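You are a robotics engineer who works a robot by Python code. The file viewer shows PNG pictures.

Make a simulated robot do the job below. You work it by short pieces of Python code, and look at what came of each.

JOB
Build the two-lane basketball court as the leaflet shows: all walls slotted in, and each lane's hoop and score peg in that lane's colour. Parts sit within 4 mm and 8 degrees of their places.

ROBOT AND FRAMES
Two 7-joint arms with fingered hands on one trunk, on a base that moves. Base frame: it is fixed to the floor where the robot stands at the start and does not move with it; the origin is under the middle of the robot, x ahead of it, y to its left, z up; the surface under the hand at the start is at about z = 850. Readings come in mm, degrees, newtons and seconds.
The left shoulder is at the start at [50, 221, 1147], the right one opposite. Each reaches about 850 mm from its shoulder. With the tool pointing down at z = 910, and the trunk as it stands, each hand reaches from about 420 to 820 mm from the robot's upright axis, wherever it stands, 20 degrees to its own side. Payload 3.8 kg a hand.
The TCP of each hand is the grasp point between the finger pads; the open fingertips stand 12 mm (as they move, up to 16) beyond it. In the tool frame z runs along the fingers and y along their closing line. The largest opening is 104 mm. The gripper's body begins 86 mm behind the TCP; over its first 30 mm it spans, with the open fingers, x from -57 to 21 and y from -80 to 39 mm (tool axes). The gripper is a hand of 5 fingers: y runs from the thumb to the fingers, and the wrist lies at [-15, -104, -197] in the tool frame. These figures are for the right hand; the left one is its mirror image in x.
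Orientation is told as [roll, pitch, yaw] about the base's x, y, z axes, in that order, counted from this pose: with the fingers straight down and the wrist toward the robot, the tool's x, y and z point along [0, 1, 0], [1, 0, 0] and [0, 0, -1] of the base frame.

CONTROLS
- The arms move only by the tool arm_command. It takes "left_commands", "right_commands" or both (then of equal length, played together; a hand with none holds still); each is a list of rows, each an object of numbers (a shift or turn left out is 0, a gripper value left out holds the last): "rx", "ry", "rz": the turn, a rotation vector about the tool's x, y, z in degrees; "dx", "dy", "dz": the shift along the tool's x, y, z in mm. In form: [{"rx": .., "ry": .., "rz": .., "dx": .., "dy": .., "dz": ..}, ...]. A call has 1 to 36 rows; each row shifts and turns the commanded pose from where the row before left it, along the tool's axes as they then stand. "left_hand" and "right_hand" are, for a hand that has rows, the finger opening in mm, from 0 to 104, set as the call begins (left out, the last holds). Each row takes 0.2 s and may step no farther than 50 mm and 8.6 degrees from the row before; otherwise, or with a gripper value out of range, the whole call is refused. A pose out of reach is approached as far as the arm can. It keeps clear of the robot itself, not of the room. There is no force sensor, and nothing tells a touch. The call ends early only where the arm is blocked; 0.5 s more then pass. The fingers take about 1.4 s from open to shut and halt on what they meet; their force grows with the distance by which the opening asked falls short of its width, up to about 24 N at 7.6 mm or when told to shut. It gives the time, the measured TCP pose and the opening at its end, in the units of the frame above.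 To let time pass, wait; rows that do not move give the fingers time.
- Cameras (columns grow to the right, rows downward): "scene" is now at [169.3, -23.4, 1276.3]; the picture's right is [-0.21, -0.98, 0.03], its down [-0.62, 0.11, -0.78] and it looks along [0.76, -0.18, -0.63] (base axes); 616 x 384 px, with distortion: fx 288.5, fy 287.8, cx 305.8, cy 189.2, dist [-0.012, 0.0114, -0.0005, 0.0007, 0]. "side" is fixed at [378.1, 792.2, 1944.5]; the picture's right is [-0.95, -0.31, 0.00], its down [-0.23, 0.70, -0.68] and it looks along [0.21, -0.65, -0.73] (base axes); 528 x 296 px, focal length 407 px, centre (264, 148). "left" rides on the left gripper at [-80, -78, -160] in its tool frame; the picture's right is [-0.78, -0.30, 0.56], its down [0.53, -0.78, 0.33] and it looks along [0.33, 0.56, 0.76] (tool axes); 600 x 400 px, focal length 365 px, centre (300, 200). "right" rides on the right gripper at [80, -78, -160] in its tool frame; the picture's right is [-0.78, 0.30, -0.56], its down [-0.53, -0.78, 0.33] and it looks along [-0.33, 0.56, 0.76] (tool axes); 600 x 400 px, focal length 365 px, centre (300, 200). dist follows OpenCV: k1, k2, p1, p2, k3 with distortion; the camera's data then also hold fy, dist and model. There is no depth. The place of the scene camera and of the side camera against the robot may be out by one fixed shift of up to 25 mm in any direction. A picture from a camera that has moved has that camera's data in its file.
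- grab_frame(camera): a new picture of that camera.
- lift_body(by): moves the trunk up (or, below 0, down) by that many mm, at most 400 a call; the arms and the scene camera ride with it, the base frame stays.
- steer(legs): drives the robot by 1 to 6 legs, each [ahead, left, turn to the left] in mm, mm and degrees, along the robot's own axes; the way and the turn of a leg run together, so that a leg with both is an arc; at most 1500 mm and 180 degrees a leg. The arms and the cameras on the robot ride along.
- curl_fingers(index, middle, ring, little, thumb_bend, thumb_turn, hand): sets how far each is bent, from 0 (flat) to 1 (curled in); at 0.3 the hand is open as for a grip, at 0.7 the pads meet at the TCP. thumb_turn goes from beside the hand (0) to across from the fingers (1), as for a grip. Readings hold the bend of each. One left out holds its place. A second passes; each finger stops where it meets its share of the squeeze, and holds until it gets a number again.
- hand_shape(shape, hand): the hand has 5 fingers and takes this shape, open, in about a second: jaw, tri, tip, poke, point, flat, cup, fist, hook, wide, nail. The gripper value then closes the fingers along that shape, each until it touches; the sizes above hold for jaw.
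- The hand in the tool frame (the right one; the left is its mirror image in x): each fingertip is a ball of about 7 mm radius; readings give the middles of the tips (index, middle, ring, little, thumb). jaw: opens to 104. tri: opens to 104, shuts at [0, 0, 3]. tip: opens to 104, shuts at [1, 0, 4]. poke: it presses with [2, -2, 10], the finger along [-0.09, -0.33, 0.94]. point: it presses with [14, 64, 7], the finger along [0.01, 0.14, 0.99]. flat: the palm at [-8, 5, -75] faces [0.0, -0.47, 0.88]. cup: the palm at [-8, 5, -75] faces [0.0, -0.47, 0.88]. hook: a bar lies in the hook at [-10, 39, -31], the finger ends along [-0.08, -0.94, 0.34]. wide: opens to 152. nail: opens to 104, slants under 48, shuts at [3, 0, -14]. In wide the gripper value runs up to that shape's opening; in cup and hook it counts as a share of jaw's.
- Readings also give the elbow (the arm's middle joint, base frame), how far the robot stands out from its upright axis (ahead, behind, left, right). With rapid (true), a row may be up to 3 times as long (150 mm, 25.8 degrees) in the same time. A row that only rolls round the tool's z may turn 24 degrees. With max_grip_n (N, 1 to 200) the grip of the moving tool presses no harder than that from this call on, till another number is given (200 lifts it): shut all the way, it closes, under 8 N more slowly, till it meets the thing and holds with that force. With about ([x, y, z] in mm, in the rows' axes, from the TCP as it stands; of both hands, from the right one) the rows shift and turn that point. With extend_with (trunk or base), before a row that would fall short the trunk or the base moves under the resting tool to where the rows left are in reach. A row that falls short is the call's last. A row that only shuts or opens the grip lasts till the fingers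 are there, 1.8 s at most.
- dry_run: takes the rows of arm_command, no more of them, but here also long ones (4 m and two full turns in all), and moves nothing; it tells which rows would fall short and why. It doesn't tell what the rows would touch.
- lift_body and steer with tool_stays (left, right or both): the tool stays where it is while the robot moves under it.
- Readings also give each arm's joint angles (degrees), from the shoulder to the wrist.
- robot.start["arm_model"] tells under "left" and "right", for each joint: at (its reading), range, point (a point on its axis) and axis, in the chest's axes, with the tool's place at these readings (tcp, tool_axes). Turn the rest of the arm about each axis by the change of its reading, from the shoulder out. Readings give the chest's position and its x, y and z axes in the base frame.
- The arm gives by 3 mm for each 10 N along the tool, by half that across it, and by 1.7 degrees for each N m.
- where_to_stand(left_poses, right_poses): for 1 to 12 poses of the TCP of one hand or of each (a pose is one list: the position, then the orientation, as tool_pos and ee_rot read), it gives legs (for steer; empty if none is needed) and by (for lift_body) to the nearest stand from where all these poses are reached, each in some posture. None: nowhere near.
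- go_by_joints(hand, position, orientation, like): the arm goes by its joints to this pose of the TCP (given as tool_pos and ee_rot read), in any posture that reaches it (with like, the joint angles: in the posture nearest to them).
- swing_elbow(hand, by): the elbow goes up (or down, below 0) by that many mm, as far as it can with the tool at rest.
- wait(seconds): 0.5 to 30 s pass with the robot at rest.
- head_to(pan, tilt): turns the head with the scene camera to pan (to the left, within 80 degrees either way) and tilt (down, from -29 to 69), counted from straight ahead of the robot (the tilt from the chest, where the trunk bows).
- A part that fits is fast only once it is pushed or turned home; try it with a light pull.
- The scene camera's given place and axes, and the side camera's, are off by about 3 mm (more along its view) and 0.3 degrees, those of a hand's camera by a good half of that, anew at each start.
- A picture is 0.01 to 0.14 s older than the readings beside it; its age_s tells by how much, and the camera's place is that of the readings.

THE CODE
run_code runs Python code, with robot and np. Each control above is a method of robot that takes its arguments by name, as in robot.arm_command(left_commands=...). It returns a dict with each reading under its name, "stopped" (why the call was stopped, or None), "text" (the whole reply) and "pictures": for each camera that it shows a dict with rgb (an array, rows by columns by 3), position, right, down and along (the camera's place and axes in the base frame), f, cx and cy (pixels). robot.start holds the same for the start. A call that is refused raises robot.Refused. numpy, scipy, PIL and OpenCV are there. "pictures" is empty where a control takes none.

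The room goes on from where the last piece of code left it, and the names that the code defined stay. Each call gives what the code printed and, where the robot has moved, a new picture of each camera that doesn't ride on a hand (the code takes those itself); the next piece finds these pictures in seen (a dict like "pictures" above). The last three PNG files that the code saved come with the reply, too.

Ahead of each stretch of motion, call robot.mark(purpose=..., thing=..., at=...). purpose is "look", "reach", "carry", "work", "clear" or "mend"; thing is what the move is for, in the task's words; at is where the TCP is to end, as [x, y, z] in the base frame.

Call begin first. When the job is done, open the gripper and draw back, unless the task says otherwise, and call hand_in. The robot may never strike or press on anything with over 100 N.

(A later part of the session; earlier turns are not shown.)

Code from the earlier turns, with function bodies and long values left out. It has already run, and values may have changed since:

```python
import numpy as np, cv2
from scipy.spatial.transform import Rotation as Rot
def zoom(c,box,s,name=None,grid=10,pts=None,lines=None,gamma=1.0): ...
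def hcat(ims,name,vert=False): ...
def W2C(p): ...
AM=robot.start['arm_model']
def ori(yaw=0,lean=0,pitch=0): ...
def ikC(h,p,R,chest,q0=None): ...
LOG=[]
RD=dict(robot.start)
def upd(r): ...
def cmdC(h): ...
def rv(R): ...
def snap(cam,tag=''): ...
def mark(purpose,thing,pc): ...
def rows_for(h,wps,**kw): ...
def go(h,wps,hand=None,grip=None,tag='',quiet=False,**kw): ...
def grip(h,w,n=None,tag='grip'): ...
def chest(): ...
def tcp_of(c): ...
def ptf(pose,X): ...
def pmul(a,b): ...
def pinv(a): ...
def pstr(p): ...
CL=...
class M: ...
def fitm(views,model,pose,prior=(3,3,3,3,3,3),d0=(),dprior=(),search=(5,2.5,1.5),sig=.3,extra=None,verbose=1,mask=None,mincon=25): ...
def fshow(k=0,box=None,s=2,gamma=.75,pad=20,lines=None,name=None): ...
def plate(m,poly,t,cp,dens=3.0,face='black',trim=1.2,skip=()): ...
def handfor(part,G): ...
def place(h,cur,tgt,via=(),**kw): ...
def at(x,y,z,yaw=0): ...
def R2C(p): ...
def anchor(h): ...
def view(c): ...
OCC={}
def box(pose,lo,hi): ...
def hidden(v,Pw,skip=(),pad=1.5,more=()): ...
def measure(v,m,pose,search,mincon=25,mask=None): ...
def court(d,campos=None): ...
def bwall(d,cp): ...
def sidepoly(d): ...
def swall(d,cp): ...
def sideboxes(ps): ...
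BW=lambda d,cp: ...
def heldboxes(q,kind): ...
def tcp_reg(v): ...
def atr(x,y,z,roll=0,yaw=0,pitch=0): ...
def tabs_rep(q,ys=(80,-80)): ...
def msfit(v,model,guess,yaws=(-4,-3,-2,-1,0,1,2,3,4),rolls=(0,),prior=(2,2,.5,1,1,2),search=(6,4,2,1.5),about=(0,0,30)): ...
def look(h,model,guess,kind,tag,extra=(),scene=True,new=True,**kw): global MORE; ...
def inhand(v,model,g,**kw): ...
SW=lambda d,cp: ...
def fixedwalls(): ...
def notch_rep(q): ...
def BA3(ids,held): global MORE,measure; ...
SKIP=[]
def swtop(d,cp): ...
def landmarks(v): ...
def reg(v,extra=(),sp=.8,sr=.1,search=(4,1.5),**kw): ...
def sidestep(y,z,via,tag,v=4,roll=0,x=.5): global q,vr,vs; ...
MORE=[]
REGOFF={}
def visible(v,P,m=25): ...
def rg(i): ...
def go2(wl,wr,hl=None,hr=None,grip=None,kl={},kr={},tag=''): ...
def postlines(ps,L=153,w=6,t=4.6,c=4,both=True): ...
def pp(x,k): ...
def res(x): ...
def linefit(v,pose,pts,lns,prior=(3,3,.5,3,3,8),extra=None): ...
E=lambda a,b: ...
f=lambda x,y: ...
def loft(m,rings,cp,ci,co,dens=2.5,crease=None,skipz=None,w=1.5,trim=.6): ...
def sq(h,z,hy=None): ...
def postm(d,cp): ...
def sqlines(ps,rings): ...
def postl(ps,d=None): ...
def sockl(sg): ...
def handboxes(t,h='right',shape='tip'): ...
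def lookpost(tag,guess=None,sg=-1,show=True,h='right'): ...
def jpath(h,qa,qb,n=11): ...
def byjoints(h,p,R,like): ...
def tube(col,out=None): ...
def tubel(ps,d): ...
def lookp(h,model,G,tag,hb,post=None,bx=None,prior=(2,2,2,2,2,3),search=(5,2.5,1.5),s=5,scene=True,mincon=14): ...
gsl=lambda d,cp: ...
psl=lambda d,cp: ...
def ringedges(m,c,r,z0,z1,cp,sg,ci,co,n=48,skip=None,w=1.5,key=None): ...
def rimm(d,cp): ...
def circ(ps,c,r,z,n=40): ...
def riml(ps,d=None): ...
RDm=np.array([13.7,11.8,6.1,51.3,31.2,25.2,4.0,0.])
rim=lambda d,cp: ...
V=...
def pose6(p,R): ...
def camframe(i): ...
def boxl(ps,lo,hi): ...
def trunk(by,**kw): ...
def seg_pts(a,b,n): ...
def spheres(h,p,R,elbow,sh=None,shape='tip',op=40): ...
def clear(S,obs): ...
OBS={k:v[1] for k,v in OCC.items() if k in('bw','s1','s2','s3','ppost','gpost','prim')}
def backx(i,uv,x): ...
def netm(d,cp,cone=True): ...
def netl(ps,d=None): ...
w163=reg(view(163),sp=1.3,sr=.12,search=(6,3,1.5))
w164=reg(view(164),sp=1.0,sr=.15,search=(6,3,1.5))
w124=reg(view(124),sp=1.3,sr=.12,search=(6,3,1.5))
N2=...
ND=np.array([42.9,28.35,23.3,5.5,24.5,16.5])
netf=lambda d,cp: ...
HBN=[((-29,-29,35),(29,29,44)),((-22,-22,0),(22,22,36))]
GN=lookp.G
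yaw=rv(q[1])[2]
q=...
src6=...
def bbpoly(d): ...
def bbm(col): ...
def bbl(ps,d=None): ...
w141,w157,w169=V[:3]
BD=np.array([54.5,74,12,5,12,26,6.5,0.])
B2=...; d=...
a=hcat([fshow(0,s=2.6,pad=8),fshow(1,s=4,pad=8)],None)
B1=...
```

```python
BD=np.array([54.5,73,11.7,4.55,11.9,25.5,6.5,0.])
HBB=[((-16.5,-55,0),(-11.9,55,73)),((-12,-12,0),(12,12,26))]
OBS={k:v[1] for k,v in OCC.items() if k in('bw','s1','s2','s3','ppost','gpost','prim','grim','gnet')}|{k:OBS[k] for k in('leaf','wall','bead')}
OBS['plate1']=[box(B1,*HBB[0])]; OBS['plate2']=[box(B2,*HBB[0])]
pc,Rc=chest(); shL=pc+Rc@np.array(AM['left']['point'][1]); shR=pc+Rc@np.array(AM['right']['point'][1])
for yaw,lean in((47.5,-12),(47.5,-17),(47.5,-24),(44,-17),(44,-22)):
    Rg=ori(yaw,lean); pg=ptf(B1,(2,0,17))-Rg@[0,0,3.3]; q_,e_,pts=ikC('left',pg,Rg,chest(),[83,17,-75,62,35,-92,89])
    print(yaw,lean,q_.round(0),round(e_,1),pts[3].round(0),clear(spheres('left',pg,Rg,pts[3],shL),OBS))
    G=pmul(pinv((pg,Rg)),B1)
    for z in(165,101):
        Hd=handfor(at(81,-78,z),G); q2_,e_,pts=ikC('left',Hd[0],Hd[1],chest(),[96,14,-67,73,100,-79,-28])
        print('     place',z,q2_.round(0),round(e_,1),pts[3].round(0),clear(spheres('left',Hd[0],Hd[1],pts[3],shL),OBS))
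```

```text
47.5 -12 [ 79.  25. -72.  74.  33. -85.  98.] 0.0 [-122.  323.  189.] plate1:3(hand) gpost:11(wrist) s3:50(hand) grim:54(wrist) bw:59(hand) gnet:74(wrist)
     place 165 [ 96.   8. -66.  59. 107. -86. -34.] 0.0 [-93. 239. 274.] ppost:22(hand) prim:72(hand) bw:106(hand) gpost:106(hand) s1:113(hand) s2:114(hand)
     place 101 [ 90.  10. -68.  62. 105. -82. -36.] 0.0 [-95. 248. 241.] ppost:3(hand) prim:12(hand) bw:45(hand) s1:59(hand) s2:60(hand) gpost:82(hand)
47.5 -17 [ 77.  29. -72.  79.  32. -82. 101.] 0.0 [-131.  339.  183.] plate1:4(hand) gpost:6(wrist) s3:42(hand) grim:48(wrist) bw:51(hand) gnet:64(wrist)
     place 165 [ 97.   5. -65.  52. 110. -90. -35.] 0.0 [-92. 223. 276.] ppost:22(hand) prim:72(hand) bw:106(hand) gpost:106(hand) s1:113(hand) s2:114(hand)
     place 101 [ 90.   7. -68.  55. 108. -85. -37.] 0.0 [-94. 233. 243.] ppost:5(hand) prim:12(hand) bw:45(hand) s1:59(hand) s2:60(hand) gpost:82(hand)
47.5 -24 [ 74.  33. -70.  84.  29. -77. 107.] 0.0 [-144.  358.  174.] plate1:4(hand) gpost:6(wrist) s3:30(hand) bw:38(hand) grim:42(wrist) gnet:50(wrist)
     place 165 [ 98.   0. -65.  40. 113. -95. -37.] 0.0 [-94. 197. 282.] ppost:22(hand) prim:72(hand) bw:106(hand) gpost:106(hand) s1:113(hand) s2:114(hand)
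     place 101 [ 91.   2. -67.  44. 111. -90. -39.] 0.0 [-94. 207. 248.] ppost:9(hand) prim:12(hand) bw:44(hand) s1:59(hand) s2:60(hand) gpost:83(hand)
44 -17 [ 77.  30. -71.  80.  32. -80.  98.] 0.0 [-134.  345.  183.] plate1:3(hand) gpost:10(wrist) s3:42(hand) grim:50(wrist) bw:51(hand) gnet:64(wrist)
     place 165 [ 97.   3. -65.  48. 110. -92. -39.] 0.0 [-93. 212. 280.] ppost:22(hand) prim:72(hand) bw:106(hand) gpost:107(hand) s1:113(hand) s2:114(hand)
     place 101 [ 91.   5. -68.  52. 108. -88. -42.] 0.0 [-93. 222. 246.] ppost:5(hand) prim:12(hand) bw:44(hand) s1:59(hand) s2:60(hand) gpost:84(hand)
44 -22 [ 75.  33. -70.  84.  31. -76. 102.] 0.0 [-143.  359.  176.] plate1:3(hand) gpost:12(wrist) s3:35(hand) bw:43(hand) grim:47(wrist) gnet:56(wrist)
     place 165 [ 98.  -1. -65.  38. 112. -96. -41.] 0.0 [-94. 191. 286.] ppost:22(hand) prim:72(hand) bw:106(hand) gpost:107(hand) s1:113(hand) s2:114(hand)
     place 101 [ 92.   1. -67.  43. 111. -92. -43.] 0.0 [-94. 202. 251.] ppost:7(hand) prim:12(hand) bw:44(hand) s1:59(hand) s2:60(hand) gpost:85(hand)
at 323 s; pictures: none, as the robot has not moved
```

```python
Rg1=ori(44,-14,0); 
for pitch in(0,3,-3):
    Rg=ori(44,-14,pitch); pg=ptf(B1,(2,0,17))-Rg@[0,0,3.3]; q_,e_,pts=ikC('left',pg,Rg,chest(),[83,17,-75,62,35,-92,89]); print(pitch,pts[5].round(0),clear(spheres('left',pg,Rg,pts[3],shL),OBS))
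pg1=ptf(B1,(2,0,17))-Rg1@[0,0,3.3]
p,R=cmdC('left')
wl=[(p+[0,0,85],R,25),(np.array([150,150,190.]),ori(55,-6),50),(pg1+[-3,3,80],Rg1)]
wr=[(np.array([8,-300,115.]),ori(-30),30),(np.array([7.5,-297,72.]),ori(-58))]
print(robot.dry_run(left_commands=rows_for('left',wl+[(pg1,Rg1)])[0])['text'].split('\n')[0][:200])
Rg2=ori(-100.8,14); pg2=ptf(B2,(2,0,17))-Rg2@[0,0,3.3]; print(Rg2.round(2),pg2)
G2=pmul(pinv((pg2,Rg2)),B2); Hd=handfor(at(81,78,170),G2)
w2=wr+[(np.array([7.5,-297,32.]),ori(-58),0),(np.array([15,-280,130.]),ori(-60),30),(np.array([29,-78,155.]),ori(-72),0),(np.array([29,-78,100.]),ori(-72),0),(np.array([20,-90,180.]),ori(-75),0),(pg2+[0,0,80],Rg2,0),(pg2,Rg2,0),(pg2+[0,0,170],Rg2,0),(np.array([-20,-100,215.]),ori(0,14),0),Hd]
rows,_=rows_for('right',w2,v=80,w=14,v0=1,v1=1); print(len(rows),robot.dry_run(right_commands=rows[:36])['text'].split('\n')[0][:300])
```

```text
0 [120. 120. 197.] plate1:3(hand) gpost:11(wrist) s3:47(hand) grim:53(wrist) bw:55(hand) gnet:70(wrist)
3 [127. 129. 202.] plate1:2(hand) gpost:22(wrist) s3:51(hand) bw:59(hand) grim:62(wrist) gnet:79(wrist)
-3 [114. 112. 192.] gpost:0(wrist) plate1:3(hand) s3:42(hand) grim:44(wrist) bw:51(hand) gnet:61(wrist)
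every row is in reach
[[ 0.95 -0.19  0.24]
 [-0.18 -0.98 -0.05]
 [ 0.24  0.   -0.97]] [ -70.7  -280.88   10.64]
34 right hand would fall short: row 12, 13, 14, 15, 16, 17, 18, 19, 20, 30, 31, 32, 33, 34 (row 12: the arm would meet the other arm; short by 39.0 mm and 2.0 degrees; another posture of the arm reaches the last pose; with extend_with the robot looks for a place from which the rows are in reach)
at 323 s; pictures: scene, side
```

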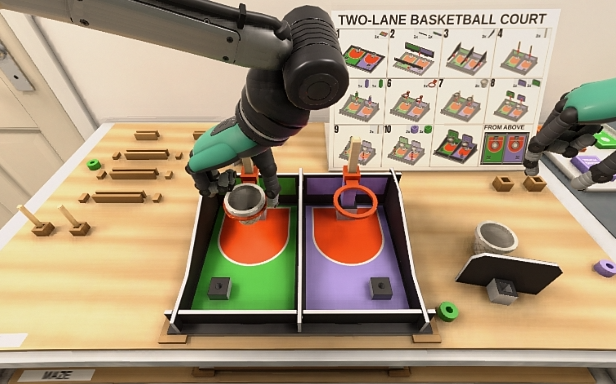

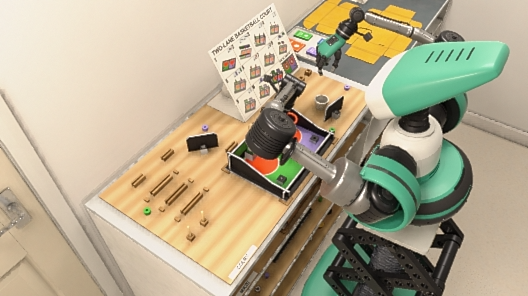

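```python
Rg1=ori(44.5,-14,2); pg1=ptf(B1,(2,0,17))-Rg1@[0,0,3.3]
wl=[(p+[0,0,85],R,25),(np.array([150,150,190.]),ori(55,-6),50),(pg1+[-3,3,82],Rg1)]
mark('reach','second net',(7.5,-297,32))
go2(wl,wr,kl=dict(v0=.25,acc=.25),kr=dict(w=8.4))
r=upd(robot.hand_shape(shape='tri',hand='right')); print(r['stopped'],RD['right_fingertips'],RD['right_joint angles'],RD['left_joint angles'])
rows,_=rows_for('right',w2[2:],v=80,w=14,v0=1,v1=1); print(len(rows),robot.dry_run(right_commands=rows[:36])['text'].split('\n')[0][:300])
v=snap('right','net2 hover'); t=tcp_of(v); vl=snap('left','bb1 hover')
q=fitm([v],netf,N2,prior=(4,4,1,.3,.3,.01),search=(8,4,2,1.5),mincon=20)
print('top in hand',((ptf(q,(0,0,ND[0]))-t[0])@t[1]).round(2))
hcat([fshow(0,box=(130,160,380,380),s=2.5,lines=netl(q),gamma=1.2),zoom(vl,(0,0,600,400),1.5,None,0,lines=bbl(B1))],'a.png',True)
```

```text
l at [236.7 151.2  93.1] rpy [-14.    2.   44.1] | meas-cmd [1.2 0.1 1.3] [-0.04  0.05  0.04] w 75.8 t 327.2 
 r at [   8.7 -296.5   71.8] rpy [  0.    0.1 -58. ] | meas-cmd [ 1.2  0.5 -0.2] [ 0.08  0.05 -0.04] w 34.5 t 327.2 
None [[7.0, 55.6, 3.4], [-8.4, 52.8, 3.7], [-24.6, -7.1, -56.5], [-36.3, -8.3, -61.7], [1.4, -57.9, 2.6]] [80.2, 68.0, -71.7, 127.9, 50.9, -110.0, 108.5] [118.5, 27.1, -118.9, 78.7, 73.8, -66.4, 106.2]
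26 right hand would fall short: row 9, 10, 11, 26 (row 9: joint 3, 7 at its end (1 is at the shoulder); short by 36.0 mm and 5.0 degrees; the last pose is in reach with the trunk moved by -100.0 mm; with extend_with the robot looks for a place from which the rows are in reach)
fit [   6.46 -299.39   -9.98] [-0.03 -0.01 -0.  ]  sd [0.18 0.31 0.33 0.23 0.24 0.01] n [95]
top in hand [-2.04  1.02 39.25]
at 328 s; pictures: scene, side, a.png
```

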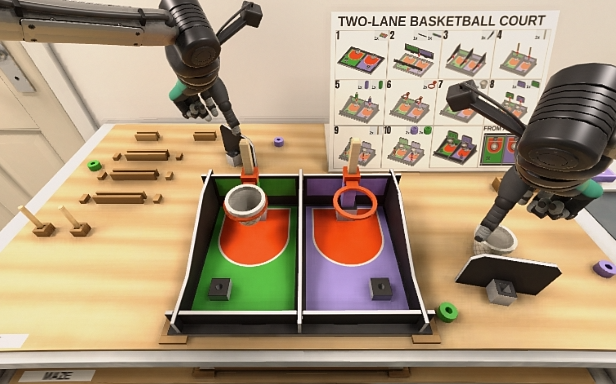

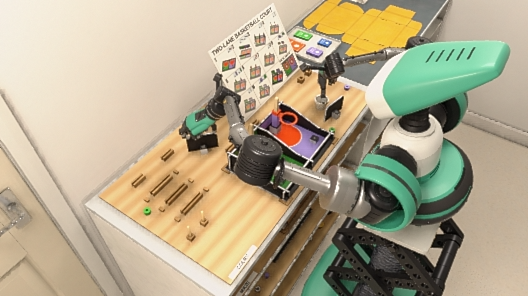

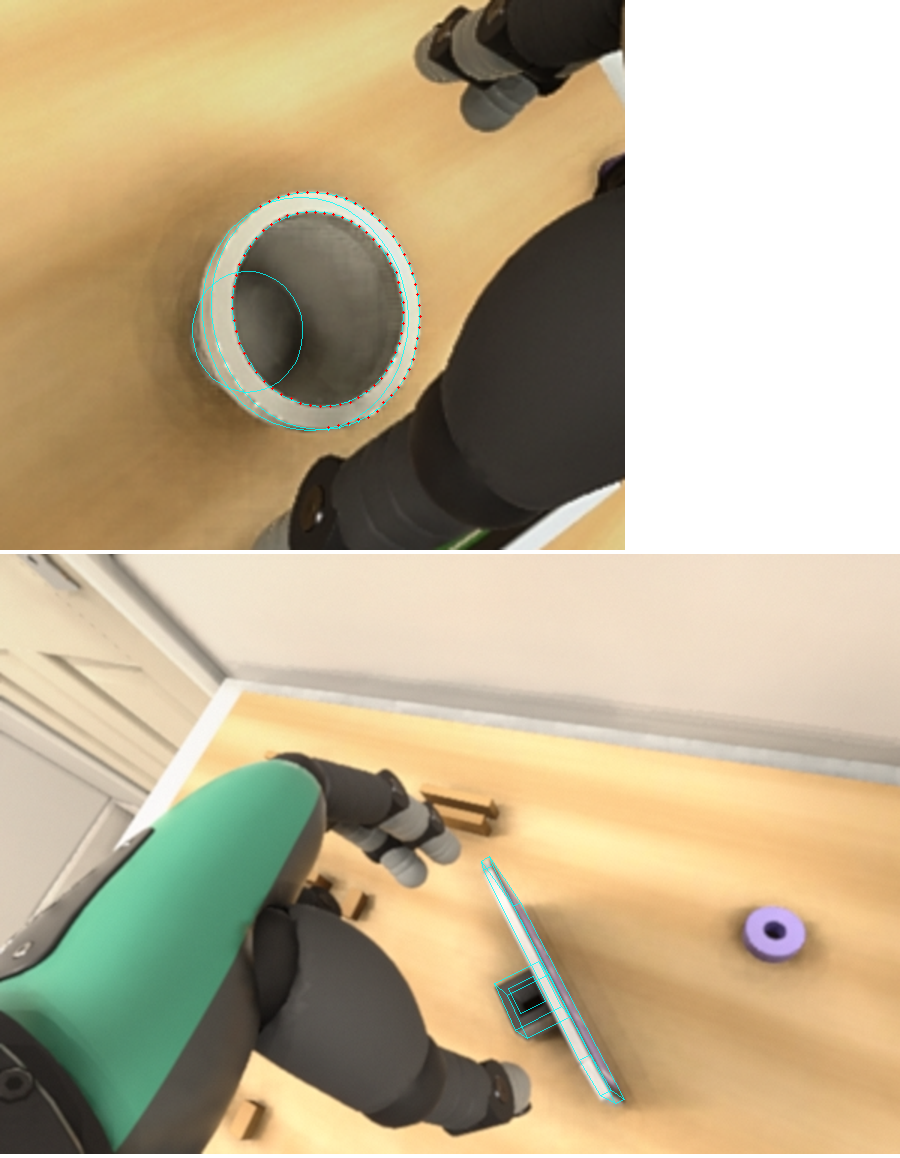

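```python
for yaw in(-50,-56,-62):
    w3=[(np.array([7.5,-297,32.]),ori(-58),0),(np.array([12,-280,135.]),ori(-56),30),(np.array([29,-82,148.]),ori(yaw),0),(np.array([29,-78,100.]),ori(yaw),0),(np.array([25,-85,175.]),ori(yaw),0)]
    rows,_=rows_for('right',w3,v=40,v0=1,v1=1); print(yaw,len(rows),robot.dry_run(right_commands=rows[:36])['text'].split('\n')[0][:200])
    q_,e_,pts=ikC('right',(29,-78,100),ori(yaw),chest(),[120,20,-100,100,90,-110,145]); print('   ',q_.round(0),round(e_,1),pts[3].round(0),clear(spheres('right',np.array([29,-78,100.]),ori(yaw),pts[3],shR,op=76),{k:OBS[k] for k in('ppost','gpost','gnet','s1','s2')}))
```

```text
-50 12 every row is in reach
    [ 121.   25. -109.  112.   79. -100.  132.] 0.0 [-129. -318.  375.] ppost:9(hand) s1:40(hand) s2:45(hand) gnet:75(hand) gpost:101(cam)
-56 12 every row is in reach
    [ 123.   23. -111.  109.   83. -100.  137.] 0.0 [-128. -306.  382.] ppost:11(hand) s1:37(hand) s2:43(hand) gnet:71(hand) gpost:99(cam)
-62 12 every row is in reach
    [ 124.   20. -112.  106.   87. -101.  141.] 0.0 [-127. -295.  388.] ppost:14(hand) s1:35(hand) s2:42(hand) gnet:68(hand) gpost:98(cam)
at 328 s; pictures: scene, side
```

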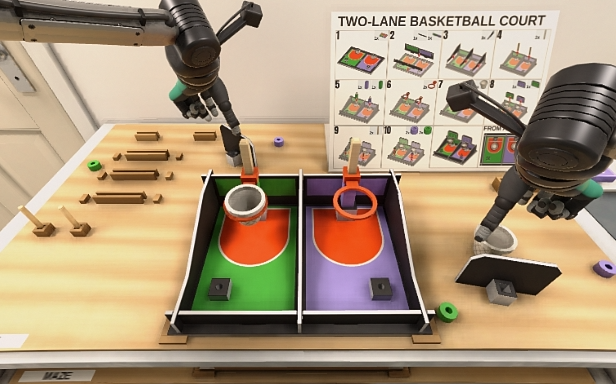

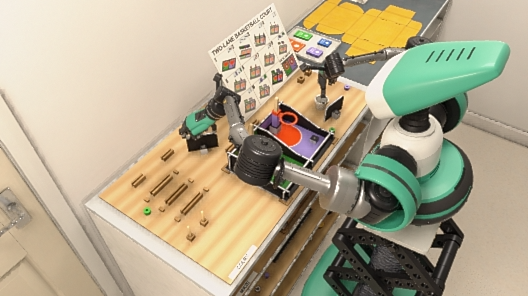

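```python
p,R=cmdC('right')
print(clear(spheres('right',p+R@[-2,1.5,40],R,W2C(RD['right_elbow']),op=80),{'plate2':OBS['plate2']}))
go('right',[(p+R@np.array([-2.2,1.5,39.7]),R)],v=18,hand=74)
v1=snap('right','net2 open'); t=tcp_of(v1)
q1=fitm([v1],netf,q,prior=(3,3,2,.3,.3,.01),search=(8,4,2,1.5),mincon=20); top=((ptf(q1,(0,0,ND[0]))-t[0])@t[1]); print('top in hand',top.round(2),RD['right_fingertips'])
assert abs(top[0])<2.5 and -3.5<top[2]<1.5
grip('right',0,8)
v2=snap('right','net2 gripped'); t=tcp_of(v2)
q2=fitm([v2],netf,q1,prior=(3,3,2,2,2,.01),search=(8,4,2,1.5),mincon=20); GN=pmul(pinv(t),q2); print('top in hand',((ptf(q2,(0,0,ND[0]))-t[0])@t[1]).round(2))
assert 45<RD['right_gripper_width']<58
p,R=cmdC('right'); mark('carry','second net',(29,-78,100))
go('right',[(p+[0,0,22],R)],v=14,v0=.4,v1=.9)
v3=snap('right','net2 lifted'); t=tcp_of(v3)
q3=fitm([v3],netf,pmul(t,GN),prior=(3,3,2,3,3,.01),search=(8,4,2,1.5),mincon=20); G3=pmul(pinv(t),q3); dG=pmul(pinv(GN),G3); print('shift',pstr(dG),'top in hand',((ptf(q3,(0,0,ND[0]))-t[0])@t[1]).round(2))
fshow(0,box=(170,150,400,380),s=2.3,lines=netl(q3),gamma=1.2,name='b.png')
if np.linalg.norm(rv(dG[1]))<5 and abs(ptf(G3,(0,0,ND[0]))[2])<4:
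    GN=G3
    wp=[(np.array([10,-285,135.]),ori(-58),40),(np.array([22,-110,152.]),ori(-61),20),(np.array([27,-79,143.]),ori(-62))]
    go('right',wp,v=38,v0=.4,acc=.2,v1=.2); print(RD['right_joint angles'],W2C(RD['right_elbow']).round(0))
    REGOFF['right']=np.array([1.,0,.7,0,0,0])
    q=lookp('right',netf,GN,'net2 over',HBN,bx=(130,150,400,390),prior=(3,3,2,3,3,.01),search=(8,4,2,1.5),s=2.8,mincon=20)
    w,ws=lookp.v; SKIP[:]=['prim']
    def rimf(d,cp):
        m=rimm(RDm,cp); m.fixed=True; return m
    PR=fitm([w,ws],rimf,atr(80.3,-78.5,87,0,0,0) if False else (np.array([80.3,-78.5,87.]),Rot.from_euler('y',-2.7,degrees=True).as_matrix()),prior=(1,1,1,1.5,1.5,2),search=(4,2,1.5),mincon=16); SKIP[:]=[]
    print('ring centre',ptf(PR,(-51.3,0,4)))
```

```text
plate2:7(hand)
 r at [   7.  -297.6   30.8] rpy [  0.    0.1 -57.9] | meas-cmd [ 0.6  1.9 -1.5] [0.08 0.05 0.06] w 74.3 t 329.5 
fit [   5.96 -300.24  -10.84] [-0.3  -0.04 -0.  ]  sd [0.2  0.45 0.4  0.31 0.26 0.01] n [64]
top in hand [-0.45  0.15  0.49] [[8.7, 44.2, 4.1], [-10.1, 43.6, 3.6], [-24.7, -6.6, -55.0], [-36.3, -8.3, -61.0], [-0.6, -45.2, 3.3]]
grip r at [   7.  -297.6   30.9] rpy [  0.    0.1 -57.9] | meas-cmd [ 0.6  1.8 -1.4] [0.08 0.05 0.06] w 48.2 t 331.4 
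   tips [[8.1, 30.1, 3.4], [-9.0, 31.4, 4.2], [-24.8, -6.5, -60.8], [-35.8, -6.9, -67.3], [0.5, -34.4, 2.9]] [0.52, 0.52, 0.99, 1.0, 0.51, 1.0]
fit [   4.94 -298.86   -9.64] [0.11 1.46 0.  ]  sd [0.33 1.12 1.06 0.62 0.46 0.01] n [57]
top in hand [ 0.33 -0.72 -0.57]
 r at [   6.9 -300.3   53.8] rpy [  0.    0.1 -57.9] | meas-cmd [ 0.5 -0.8 -0.5] [0.08 0.05 0.06] w 47.9 t 332.5 
fit [   5.31 -298.68   12.55] [ 0.36  1.53 -0.04]  sd [0.34 0.62 0.58 0.38 0.43 0.01] n [61]
shift [-0.03  0.69  0.54] [0.17 0.08 0.  ] top in hand [ 0.66 -1.17 -1.11]
 r at [ 28.  -80.1 143.8] rpy [ -0.2   0.  -62.1] | meas-cmd [ 1.  -1.1  0.8] [-0.09  0.18 -0.14] w 47.8 t 335.2 
[125.6, 21.9, -107.7, 105.4, 89.2, -105.9, 138.3] [-136. -301.  400.]
reg #248 right [ 0.9   0.99 -0.39  0.05  0.56 -0.09] sd [2.15 0.76 0.4  0.15 0.4  0.07] n [75] rms 0.18
fit [ 28.08 -76.95 100.96] [ 0.23  1.46 -4.51]  sd [0.21 0.19 0.12 0.21 0.28 0.01] n [63, 73]
in hand [ 0.25 -1.56 42.32] [-179.77   -0.81   32.12]
fit [ 82.22 -78.67  86.85] [ 0.19 -4.43  0.19]  sd [0.09 0.26 0.61 0.71 0.55 0.33] n [50, 44]
ring centre [ 30.76 -78.86  86.87]
at 335 s; pictures: scene, side, b.png, a.png
```

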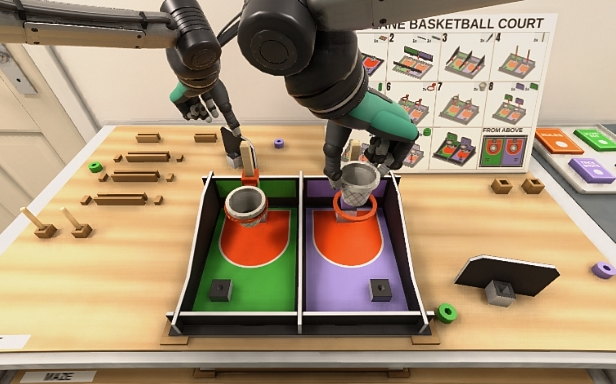

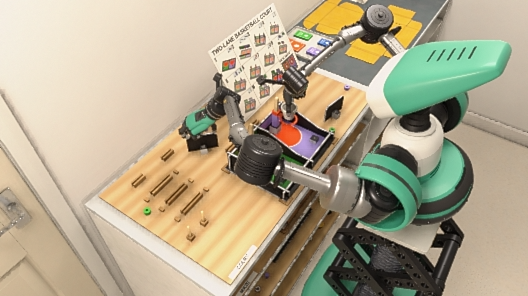

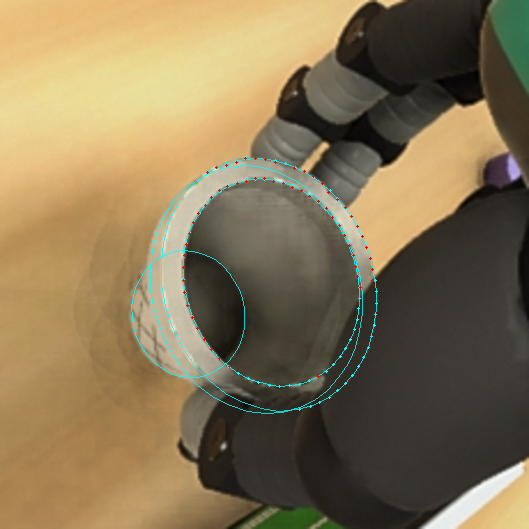

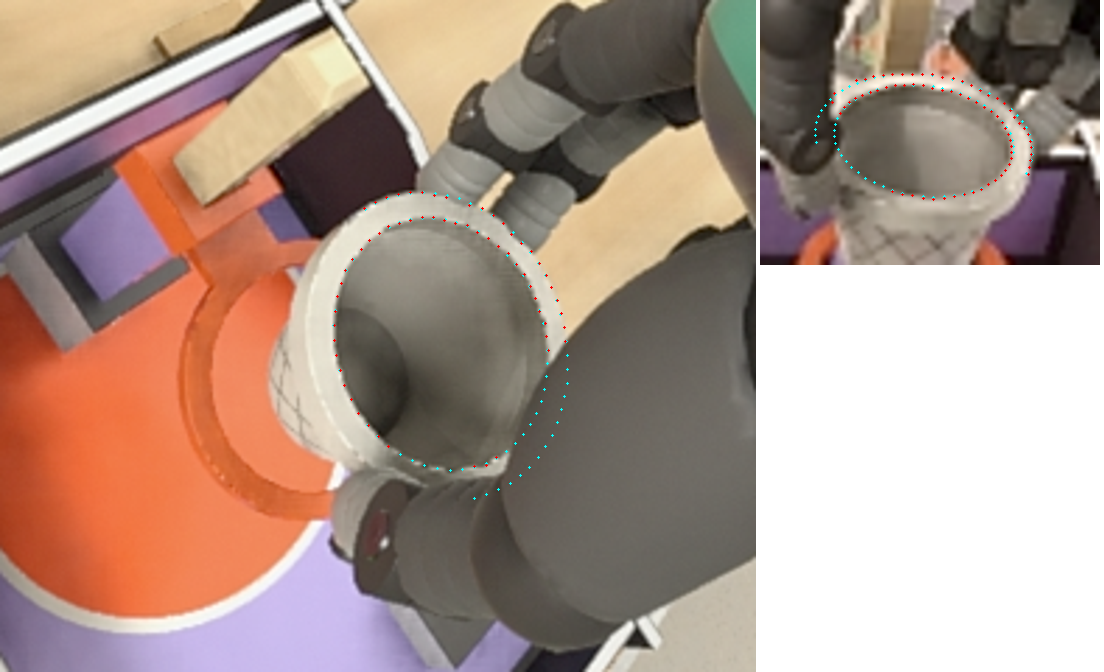

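```python
GN=lookp.G; yaw=rv(q[1])[2]; NX,NY=29.2,-78.5
place('right',q,at(NX,NY,58,yaw),via=[at(NX,NY,85,yaw)],v=14,blend=8,v1=.2)
q=lookp('right',netf,GN,'net2 low',HBN,bx=(130,150,400,390),prior=(3,3,2,3,3,.01),search=(8,4,2,1.5),s=2.8,mincon=20)
if np.hypot(q[0][0]-NX,q[0][1]-NY)<2.8:
    mark('clear','second net',(29,-78,100))
    grip('right',74)
    q=lookp('right',netf,lookp.G,'net2 released',HBN,bx=(130,150,400,390),prior=(3,3,6,4,4,.01),search=(12,6,3,1.5),s=2.8,mincon=20)
    print('net top centre',ptf(q,(0,0,ND[0])))
```

```text
r at [ 28.  -79.9 100.4] rpy [  1.2  -0.7 -62.2] | meas-cmd [0.9 0.4 0.4] [ 0.29  0.04 -0.23] w 47.7 t 336.6 
reg #250 right [-0.64  1.45  1.29  0.03  0.02 -0.03] sd [0.58 0.58 0.62 0.13 0.12 0.08] n [20] rms 0.06
fit [ 28.52 -77.77  59.54] [-0.23 -0.19 -4.34]  sd [0.24 0.19 0.12 0.21 0.32 0.01] n [61, 62]
in hand [-0.21 -1.38 42.25] [179.71  -1.15  32.12]
grip r at [ 27.9 -79.9 100.8] rpy [  1.2  -0.7 -62.2] | meas-cmd [0.8 0.4 0.8] [ 0.29  0.04 -0.23] w 74.7 t 338.3 
   tips [[9.7, 44.1, 3.9], [-7.4, 43.8, 4.1], [-24.9, -7.1, -57.0], [-36.9, -7.6, -63.2], [0.6, -45.7, 2.7]] [0.41, 0.41, 0.95, 0.97, 0.42, 0.99]
reg #252 right [-0.69  1.45  1.33  0.03  0.02 -0.04] sd [0.59 0.58 0.63 0.13 0.12 0.08] n [33] rms 0.07
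fit [ 29.54 -78.05  53.13] [ 0.33 -3.8  -4.36]  sd [0.26 0.21 0.12 0.24 0.37 0.01] n [77, 79]
in hand [ 0.48 -0.75 49.1 ] [-179.72    2.44   32.13]
net top centre [ 26.68 -78.08  95.94]
at 338 s; pictures: scene, side, a.png
```

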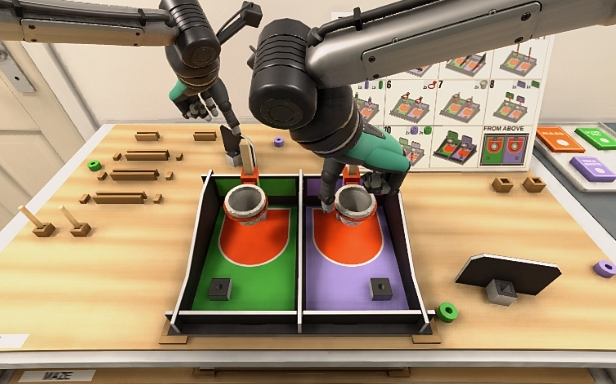

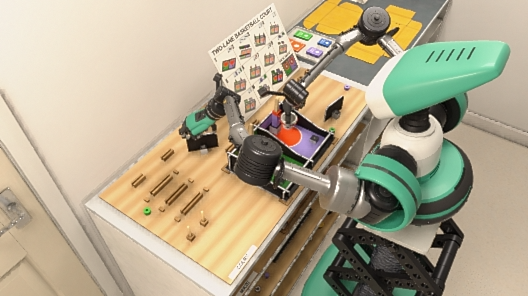

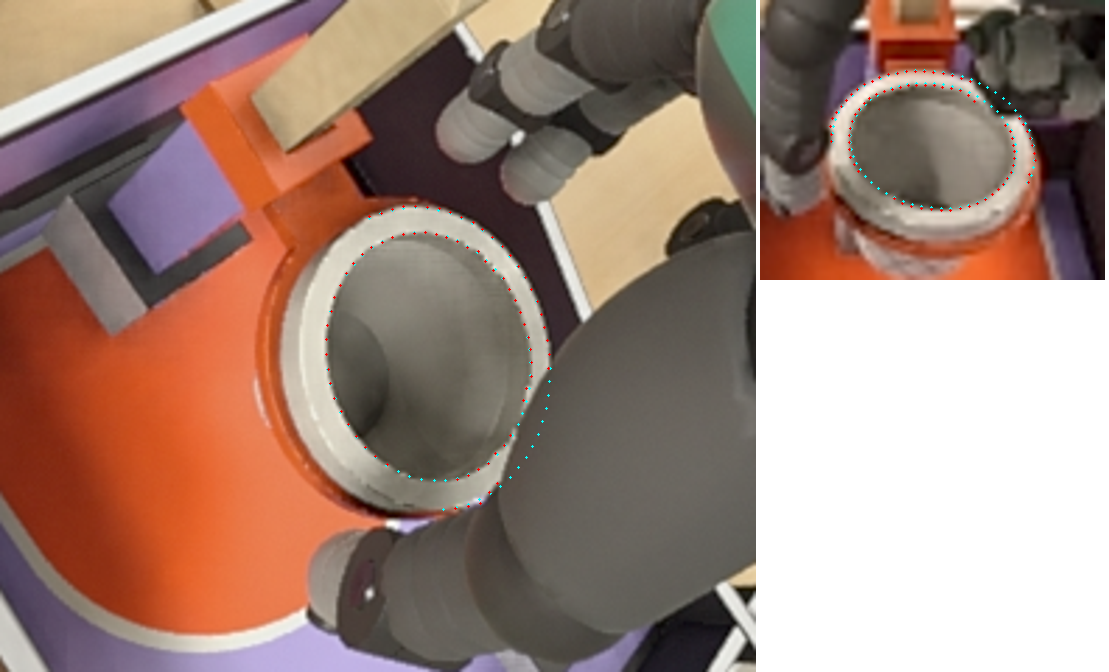

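```python
OCC['pnet']=(len(LOG)-2,[box(at(28,-78,52),(-29,-29,0),(29,29,44))]); MORE[:]=[]; OBS['pnet']=OCC['pnet'][1]
p,R=cmdC('right')
wr=[(p+[-4,0,55],R,25),(np.array([-30,-200,150.]),ori(-80,6),50),(pg2+[-3,0,82],Rg2)]
rows,_=rows_for('right',wr+[(pg2,Rg2)]); txt=robot.dry_run(right_commands=rows)['text'].split('\n')[0]; print(len(rows),txt[:200])
if txt.startswith('every'):
    mark('clear','second net',pg2+[-3,0,82])
    go('right',wr,v0=.25,acc=.25); print(RD['right_joint angles'],W2C(RD['right_elbow']).round(0))
    mark('reach','purple backboard',pg1)
    r=upd(robot.hand_shape(shape='tip',hand='left')); print(r['stopped'],RD['left_fingertips'])
    vl=snap('left','bb1 hover'); t=tcp_of(vl); bbp=lambda d,cp:bbm('purple')(BD,cp); bbg=lambda d,cp:bbm('green')(BD,cp)
    q=fitm([vl],bbp,B1,prior=(3,3,1,.3,.3,2),search=(6,3,1.5),mincon=16,verbose=2); print('tcp',t[0],cmdC('left')[0])
    vr=snap('right','bb2 hover')
    hcat([fshow(0,box=(290,180,450,380),s=3),zoom(vr,(130,130,370,400),2.2,None,0,lines=bbl(B2))],'a.png')
```

```text
12 right hand would fall short: row 9, 11 (row 9: joint 6, 7 at its end (1 is at the shoulder); short by 31.0 mm and 4.0 degrees; another posture of the arm reaches the last pose; with extend_with the ro
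at 338 s; pictures: scene, side
```

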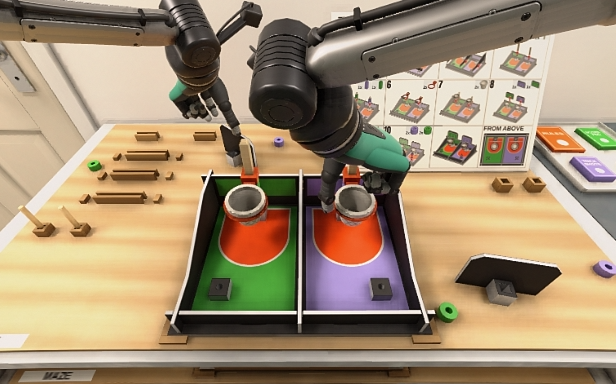

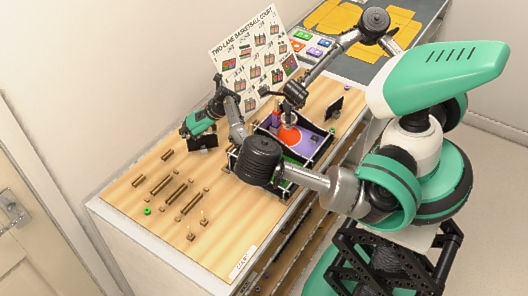

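```python
def margin(h,q):
    rg=np.array(AM[h]['range']); return np.minimum(q-rg[:,0],rg[:,1]-q)
def sols(h,p,R,ch,n=40,seed=0):
    rng=np.random.default_rng(seed); rg=np.array(AM[h]['range']); out=[]
    for k in range(n):
        q,e_,pts=ikC(h,p,R,ch,rng.uniform(rg[:,0]*.85,rg[:,1]*.85))
        if e_<.5 and not any(np.abs(q-o[0]).max()<20 for o in out): out.append((q,pts[3]))
    return sorted(out,key=lambda o:-margin(h,o[0]).min())
for yaw,lean,pitch,dY in((-100.8,14,0,0),(-95,10,0,0),(-95,10,4,0),(-100.8,14,0,80),(-100.8,14,0,150)):
    ch=(chest()[0]+[0,dY,0],chest()[1]); Rg=ori(yaw,lean,pitch)
    for dz in(0,80):
        S=sols('right',pg2+[0,0,dz],Rg,ch,24); print(yaw,lean,pitch,dY,dz)
        for q_,el in S[:3]: print('      ',q_.round(0),int(margin('right',q_).min()),el.round(0))
```

```text
-100.8 14 0 0 0
       [ 111.   61. -119.  136. -113.  110.   -0.] 5 [-222. -461.  297.]
       [   6.  -19.   -6.  136.  114.  111. -109.] 3 [-370. -122.   -2.]
       [   6.  -18.   -6.  136.  -65. -112.   71.] 3 [-369. -126.   -4.]
-100.8 14 0 0 80
       [ 131.   61. -123.  138.  -99.  112.   -4.] 3 [-240. -461.  351.]
-95 10 0 0 0
       [ 109.   63. -116.  136. -114.  110.   -9.] 5 [-229. -466.  292.]
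       [   7.  -19.   -5.  136.  116.  112. -117.] 3 [-364. -123.   -2.]
       [   7.  -18.   -5.  136.  -64. -112.   63.] 3 [-364. -125.   -3.]
-95 10 0 0 80
       [-27. 129.  36. 138.  89. -97. 169.] 3 [-253. -434.  422.]
       [ 130.   62. -121.  138. -100.  112.  -13.] 3 [-245. -466.  346.]
       [ 130.   62. -121.  138.   80. -112.  167.] 3 [-245. -466.  345.]
-95 10 4 0 0
       [ 100.   68. -106.  137. -117.  110.  -14.] 5 [-250. -479.  271.]
       [  94.   68. -100.  137.   61. -111.  165.] 3 [-253. -480.  260.]
-95 10 4 0 80
       [-20. 129.  29. 139. -89.  90. -14.] 5 [-271. -435.  435.]
       [-19. 131.  28. 139.  91. -89. 166.] 5 [-272. -431.  442.]
       [ 126.   67. -116.  139. -101.  112.  -16.] 3 [-260. -478.  328.]
-100.8 14 0 80 0
       [ -25.  128.   10.  137. -108.   82.   -5.] 7 [-262. -365.  414.]
       [  10.  -15.   10.  137.  125.  107. -118.] 7 [-349.  -66.   -8.]
       [  10.  -14.   10.  137.  -54. -108.   63.] 7 [-350.  -73.   -9.]
-100.8 14 0 80 80
       [ -14.  112.   20.  139.   75. -102.  162.] 5 [-317. -407.  371.]
       [ -7. 123.  11. 139. -99.  92. -16.] 5 [-315. -382.  423.]
       [  26.  -20.   11.  139.  112.  112. -134.] 3 [-275.  -46.   19.]
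-100.8 14 0 150 0
       [ 106.   92. -113.  133.   47. -102.  147.] 10 [-369. -362.  265.]
       [  82.   92.  -90.  133.   48. -102.  148.] 10 [-368. -362.  269.]
       [ -10.  125.   -9.  134. -114.   75.  -15.] 10 [-308. -311.  420.]
-100.8 14 0 150 80
       [   9.  126.  -12.  136. -103.   81.  -27.] 8 [-360. -308.  443.]
       [  32.  -15.   26.  136.  120.  108. -141.] 7 [-246.   -5.   25.]
       [  31.  -14.   25.  136.  -59. -109.   40.] 6 [-249.  -12.   22.]
at 338 s; pictures: none, as the robot has not moved
```

```python
def chest_at(dX=0,dY=0,dz=0):
    pc,Rc=chest(); a=np.radians(-dz*0.085)
    return pc+[dX-0.4*dz,dY,dz*1.1],Rot.from_euler('y',a).as_matrix()@Rc
G2=pmul(pinv((pg2,Rg2)),B2)
for dX,dY,dz in((0,0,0),(-60,0,0),(-100,0,0),(0,100,0),(0,150,0),(-30,100,0),(-40,150,0),(0,200,0),(0,0,100),(0,100,60)):
    ch=chest_at(dX,dY,dz); out=[]
    for nm,(p_,R_),q0s in(('pick',(pg2,Rg2),([90,65,-95,130,55,-105,160],[60,70,-65,130,45,-108,150])),('hover',(pg2+[0,0,80],Rg2),([110,65,-105,130,70,-105,160],[80,75,-80,130,55,-108,150])),('place',handfor(at(81,78,168),G2),([96,8,-66,59,107,-86,-34],))):
        best=max(((margin('right',q_).min() if e_<.5 else -e_,tuple(q_.round(0))) for q_,e_,_ in (ikC('right',p_,R_,ch,q0) for q0 in q0s)))
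        out.append('%s %d %s'%(nm,best[0],[int(x) for x in best[1]]))
    print((dX,dY,dz),' | '.join(out))
```

```text
(0, 0, 0) pick -22 [96, 68, -103, 136, 60, -112, 169] | hover -17 [131, 65, -121, 137, 79, -112, 169] | place 26 [96, 7, -66, 56, 108, -88, -34]
(-60, 0, 0) pick -3 [98, 58, -103, 123, 62, -112, 169] | hover 3 [123, 56, -116, 125, 77, -112, 169] | place -7 [107, -15, -61, 5, 103, -96, -59]
(-100, 0, 0) pick 3 [96, 54, -100, 115, 60, -112, 165] | hover 3 [118, 53, -112, 116, 75, -111, 164] | place -35 [105, -12, -65, 10, 107, -92, -59]
(0, 100, 0) pick 6 [82, 84, -90, 136, 50, -109, 156] | hover -2 [152, 82, -144, 138, 65, -112, 153] | place 22 [94, 22, -63, 67, 111, -93, -37]
(0, 150, 0) pick 10 [81, 92, -89, 133, 48, -102, 148] | hover 4 [79, 94, -70, 136, 58, -110, 141] | place 19 [93, 29, -63, 69, 113, -95, -40]
(-30, 100, 0) pick 6 [84, 79, -90, 130, 51, -108, 154] | hover 3 [130, 79, -122, 132, 64, -112, 152] | place 20 [96, 17, -64, 54, 110, -95, -43]
(-40, 150, 0) pick 12 [83, 85, -89, 126, 49, -102, 146] | hover 4 [103, 87, -94, 127, 56, -111, 140] | place 16 [96, 21, -63, 52, 111, -98, -48]
(0, 200, 0) pick 14 [81, 98, -89, 129, 47, -95, 141] | hover 12 [76, 101, -69, 131, 56, -103, 134] | place 17 [94, 35, -64, 70, 116, -97, -44]
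(0, 0, 100) pick 3 [51, 55, -82, 118, 38, -112, 167] | hover -8 [77, 61, -97, 126, 54, -112, 169] | place 23 [81, 1, -70, 39, 106, -83, -50]
(0, 100, 60) pick 12 [68, 77, -91, 126, 43, -102, 159] | hover 6 [90, 81, -100, 132, 53, -108, 155] | place 26 [84, 20, -67, 61, 109, -89, -45]
at 338 s; pictures: none, as the robot has not moved
```

```python
p,R=cmdC('right')
wr=[(p+[-4,0,55],R,25),(np.array([0,-230,160.]),ori(-66,4),60),(np.array([-32,-431,125.]),ori(-78,10))]
rows,_=rows_for('right',wr); txt=robot.dry_run(right_commands=rows)['text'].split('\n')[0]; print(len(rows),txt[:200])
if txt.startswith('every'):
    mark('clear','second net',(-32,-431,125))
    go('right',wr,v0=.25,acc=.25); print(RD['right_joint angles'],W2C(RD['right_elbow']).round(0))
    mark('reach','purple backboard',pg1)
    r=upd(robot.hand_shape(shape='tip',hand='left')); print(r['stopped'],RD['left_fingertips'])
    vl=snap('left','bb1 hover'); t=tcp_of(vl); bbp=lambda d,cp:bbm('purple')(BD,cp); bbg=lambda d,cp:bbm('green')(BD,cp)
    q=fitm([vl],bbp,B1,prior=(3,3,1,.3,.3,2),search=(6,3,1.5),mincon=16,verbose=2); print('tcp',t[0],cmdC('left')[0])
    vr=snap('right','bb2 park')
    hcat([fshow(0,box=(290,180,450,380),s=3),zoom(vr,(0,0,600,400),1,None,0,lines=bbl(B2))],'a.png')
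```

```text
13 every row is in reach
 r at [ -30.8 -430.3  123.4] rpy [ 10.    0.1 -77.8] | meas-cmd [ 1.2  0.7 -1.6] [0.1  0.02 0.16] w 74.8 t 341.6 
[142.3, 94.8, -125.5, 130.8, 54.7, -104.4, 110.5] [-376. -513.  264.]
None [[-0.4, 56.2, 2.7], [8.8, -3.9, -41.9], [25.3, -6.7, -54.9], [37.1, -7.9, -61.9], [0.1, -59.0, 1.8]]
fit [239.02 144.9  -10.68] [  0.42   0.53 137.61]  sd [0.28 0.36 0.92 0.34 0.29 0.08] n [94]
  #254 0:26/-0.1 1:9/-0.0 2:3/-0.1 3:5/0.2 4:21/-0.0 5:28/0.0 7:2/0.1
tcp [236.09 152.1   91.56] [235.54 151.07  91.76]
at 342 s; pictures: scene, side, a.png
```

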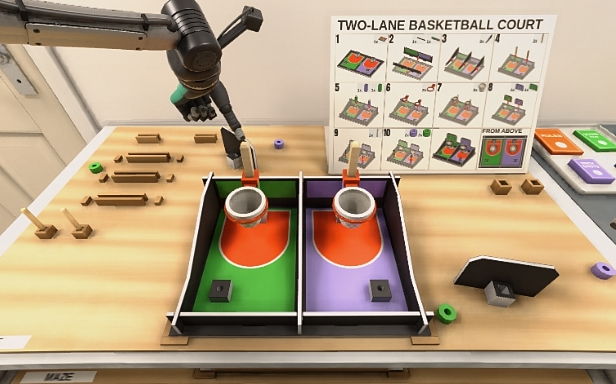

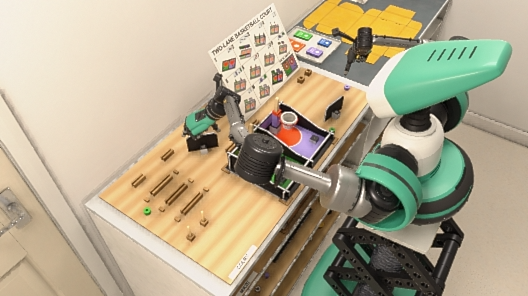

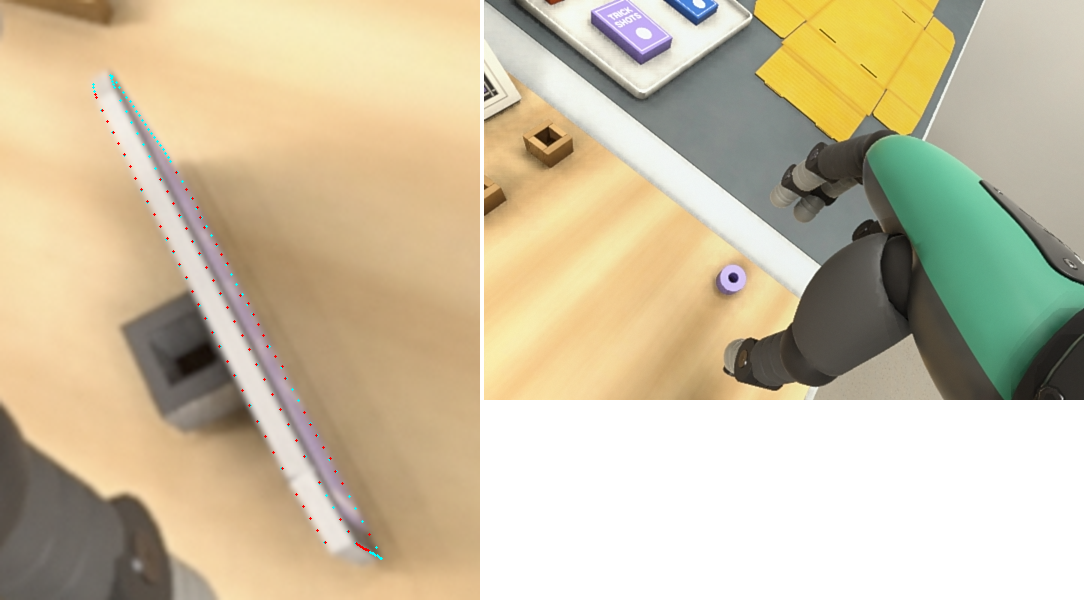

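```python
src7='''
def cull(m,keep):
    m.p=m.p[keep];m.t=m.t[keep];m.i=m.i[keep];m.w=m.w[keep];m.g=m.g[keep];m.c=[c for c,k in zip(m.c,keep) if k]; return m
def rayhit(P,cp,lo,hi):
    d=cp-P; d[abs(d)<1e-9]=1e-9; t0=(np.array(lo)-P)/d; t1=(np.array(hi)-P)/d
    tn=np.minimum(t0,t1).max(1); tf=np.maximum(t0,t1).min(1); return (tn<tf)&(tf>0)&(tn<1)
def bbm(col):
    def f(d,cp):
        W,Hh,ch,t,w,H,hw,z0=d; m=M(); off=np.array([-w-t/2,0,z0])
        plate(m,bbpoly(d),t,cp-off,face='black' if cp[0]>off[0] else 'dk'+col)
        m.p=[p+off for p in m.p]; n0=sum(len(p) for p in m.p)
        loft(m,[sq(w,0),sq(w,H)],cp,'nwood','any',dens=1.5)
        if cp[2]>H:
            S=np.array(sq(w,H))
            for i in range(3):
                a,b=S[i],S[(i+1)%4]; c=(a+b)/2*[1,1,0]
                if c@(cp-(a+b)/2)>.25*np.linalg.norm(c)*np.linalg.norm(cp): m.seg(a+(b-a)*.1,b-(b-a)*.1,12,-c/np.linalg.norm(c),'grey','any',1.5)
        m.done(); key=(len(m.p),tuple(np.round(cp,3)))
        if key not in bbm.V:
            k=~rayhit(m.p.copy(),cp,(-w-t-1.5,-W-1,-1),(-w+1.5,W+1,Hh+1)); k[:n0]=~rayhit(m.p[:n0].copy(),cp,(-w+.3,-w-1,-1),(w+1,w+1,H+1)); bbm.V[key]=k
        return cull(m,bbm.V[key])
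    return f
bbm.V={}
'''
open('libD.py','a').write(src7); exec(src7)
q=fitm([vl],bbp,q,prior=(3,3,1.5,.3,.3,2),search=(5,2.5,1.5),mincon=16,verbose=2)
fshow(0,box=(290,180,450,380),s=3,name='a.png')
tg=ptf(q,(2,0,17))-Rg1@[0,0,3.3]; e=t[0]-cmdC('left')[0]; print(tg,e)
q_=RD['left_joint angles']
for p_,R_ in rows_for('left',[(tg-e+[-2,2,30],Rg1,10),(tg-e,Rg1)],v=20)[1]:
    q_,e_,pts=ikC('left',p_,R_,chest(),q_); print(p_.round(0),pts[3].round(0),clear(spheres('left',p_,R_,pts[3],shL),OBS))
```

```text
fit [239.48 145.55 -10.81] [ -0.38   0.46 137.55]  sd [0.13 0.23 0.58 0.21 0.19 0.06] n [130]
  #254 0:28/-0.1 1:11/-0.0 2:3/-0.0 3:5/0.2 4:21/-0.0 5:28/0.0 7:2/0.1 9:7/0.3 11:10/0.1 12:14/-0.1 14:1/0.3
[237.35 147.56   9.37] [ 0.55  1.03 -0.19]
[235. 151.  86.] [-123.  346.  307.] plate1:16(hand) gpost:79(wrist) s3:81(hand) bw:89(hand) grim:96(hand) bead:122(hand)
[235. 150.  75.] [-122.  348.  280.] plate1:8(hand) gpost:69(wrist) s3:77(hand) bw:85(hand) grim:92(hand) bead:116(hand)
[235. 149.  57.] [-122.  348.  259.] plate1:6(hand) gpost:53(wrist) s3:69(hand) bw:75(hand) grim:86(hand) bead:107(hand)
[235. 148.  38.] [-122.  346.  246.] plate1:5(hand) gpost:37(wrist) s3:60(hand) bw:67(hand) grim:79(hand) gnet:99(wrist)
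[236. 147.  23.] [-123.  343.  235.] plate1:4(hand) gpost:25(wrist) s3:54(hand) bw:61(hand) grim:70(wrist) gnet:85(wrist)
[237. 147.  13.] [-123.  341.  228.] plate1:3(hand) gpost:19(wrist) s3:51(hand) bw:58(hand) grim:61(wrist) gnet:77(wrist)
[237. 147.  10.] [-123.  340.  226.] plate1:3(hand) gpost:16(wrist) s3:48(hand) bw:57(hand) grim:58(wrist) gnet:74(wrist)
at 342 s; pictures: a.png
```

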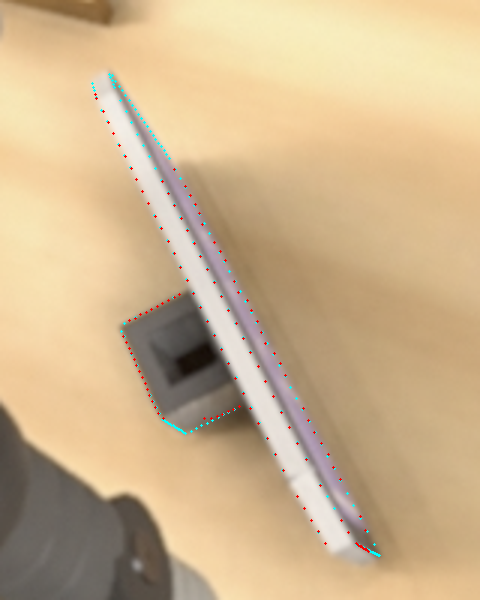

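```python
back=q[1][:,0]; tg=ptf(q,(3.5,0,17))-Rg1@[0,0,3.3]
go('left',[(tg-e+back*4+[0,0,45],Rg1,15),(tg-e,Rg1)],v=17,hand=42,v0=.35,acc=.25,v1=.25)
print(W2C(RD['left_elbow']).round(0))
v1=snap('left','bb1 open'); t=tcp_of(v1); tips=[ptf(t,x) for x in RD['left_fingertips']]
q1=fitm([v1],bbp,q,prior=(3,3,1.5,.5,.5,2),search=(8,4,2,1.5),mincon=16)
print('tips in board axes',[((x-q1[0])@q1[1]).round(1) for x in (tips[0],tips[4])])
vd=snap('side')
hcat([fshow(0,box=(200,60,460,400),s=2,lines=bbl(q1)),zoom(vd,(170,80,290,190),5,None,0,gamma=.8)],'a.png')
```

```text
l at [236.3 147.9  10.6] rpy [-14.    2.   44.1] | meas-cmd [0.6 0.3 1. ] [-0.04  0.05  0.04] w 43.7 t 344.5 
[-113.  324.  319.]
fit [239.11 143.78  -9.53] [  0.17   0.32 137.63]  sd [0.06 0.1  0.17 0.11 0.1  0.04] n [165]
tips in board axes [array([  0.7, -28.3,  14.7]), array([ 5.5, 28.2, 16.9])]
at 345 s; pictures: scene, side, a.png
```

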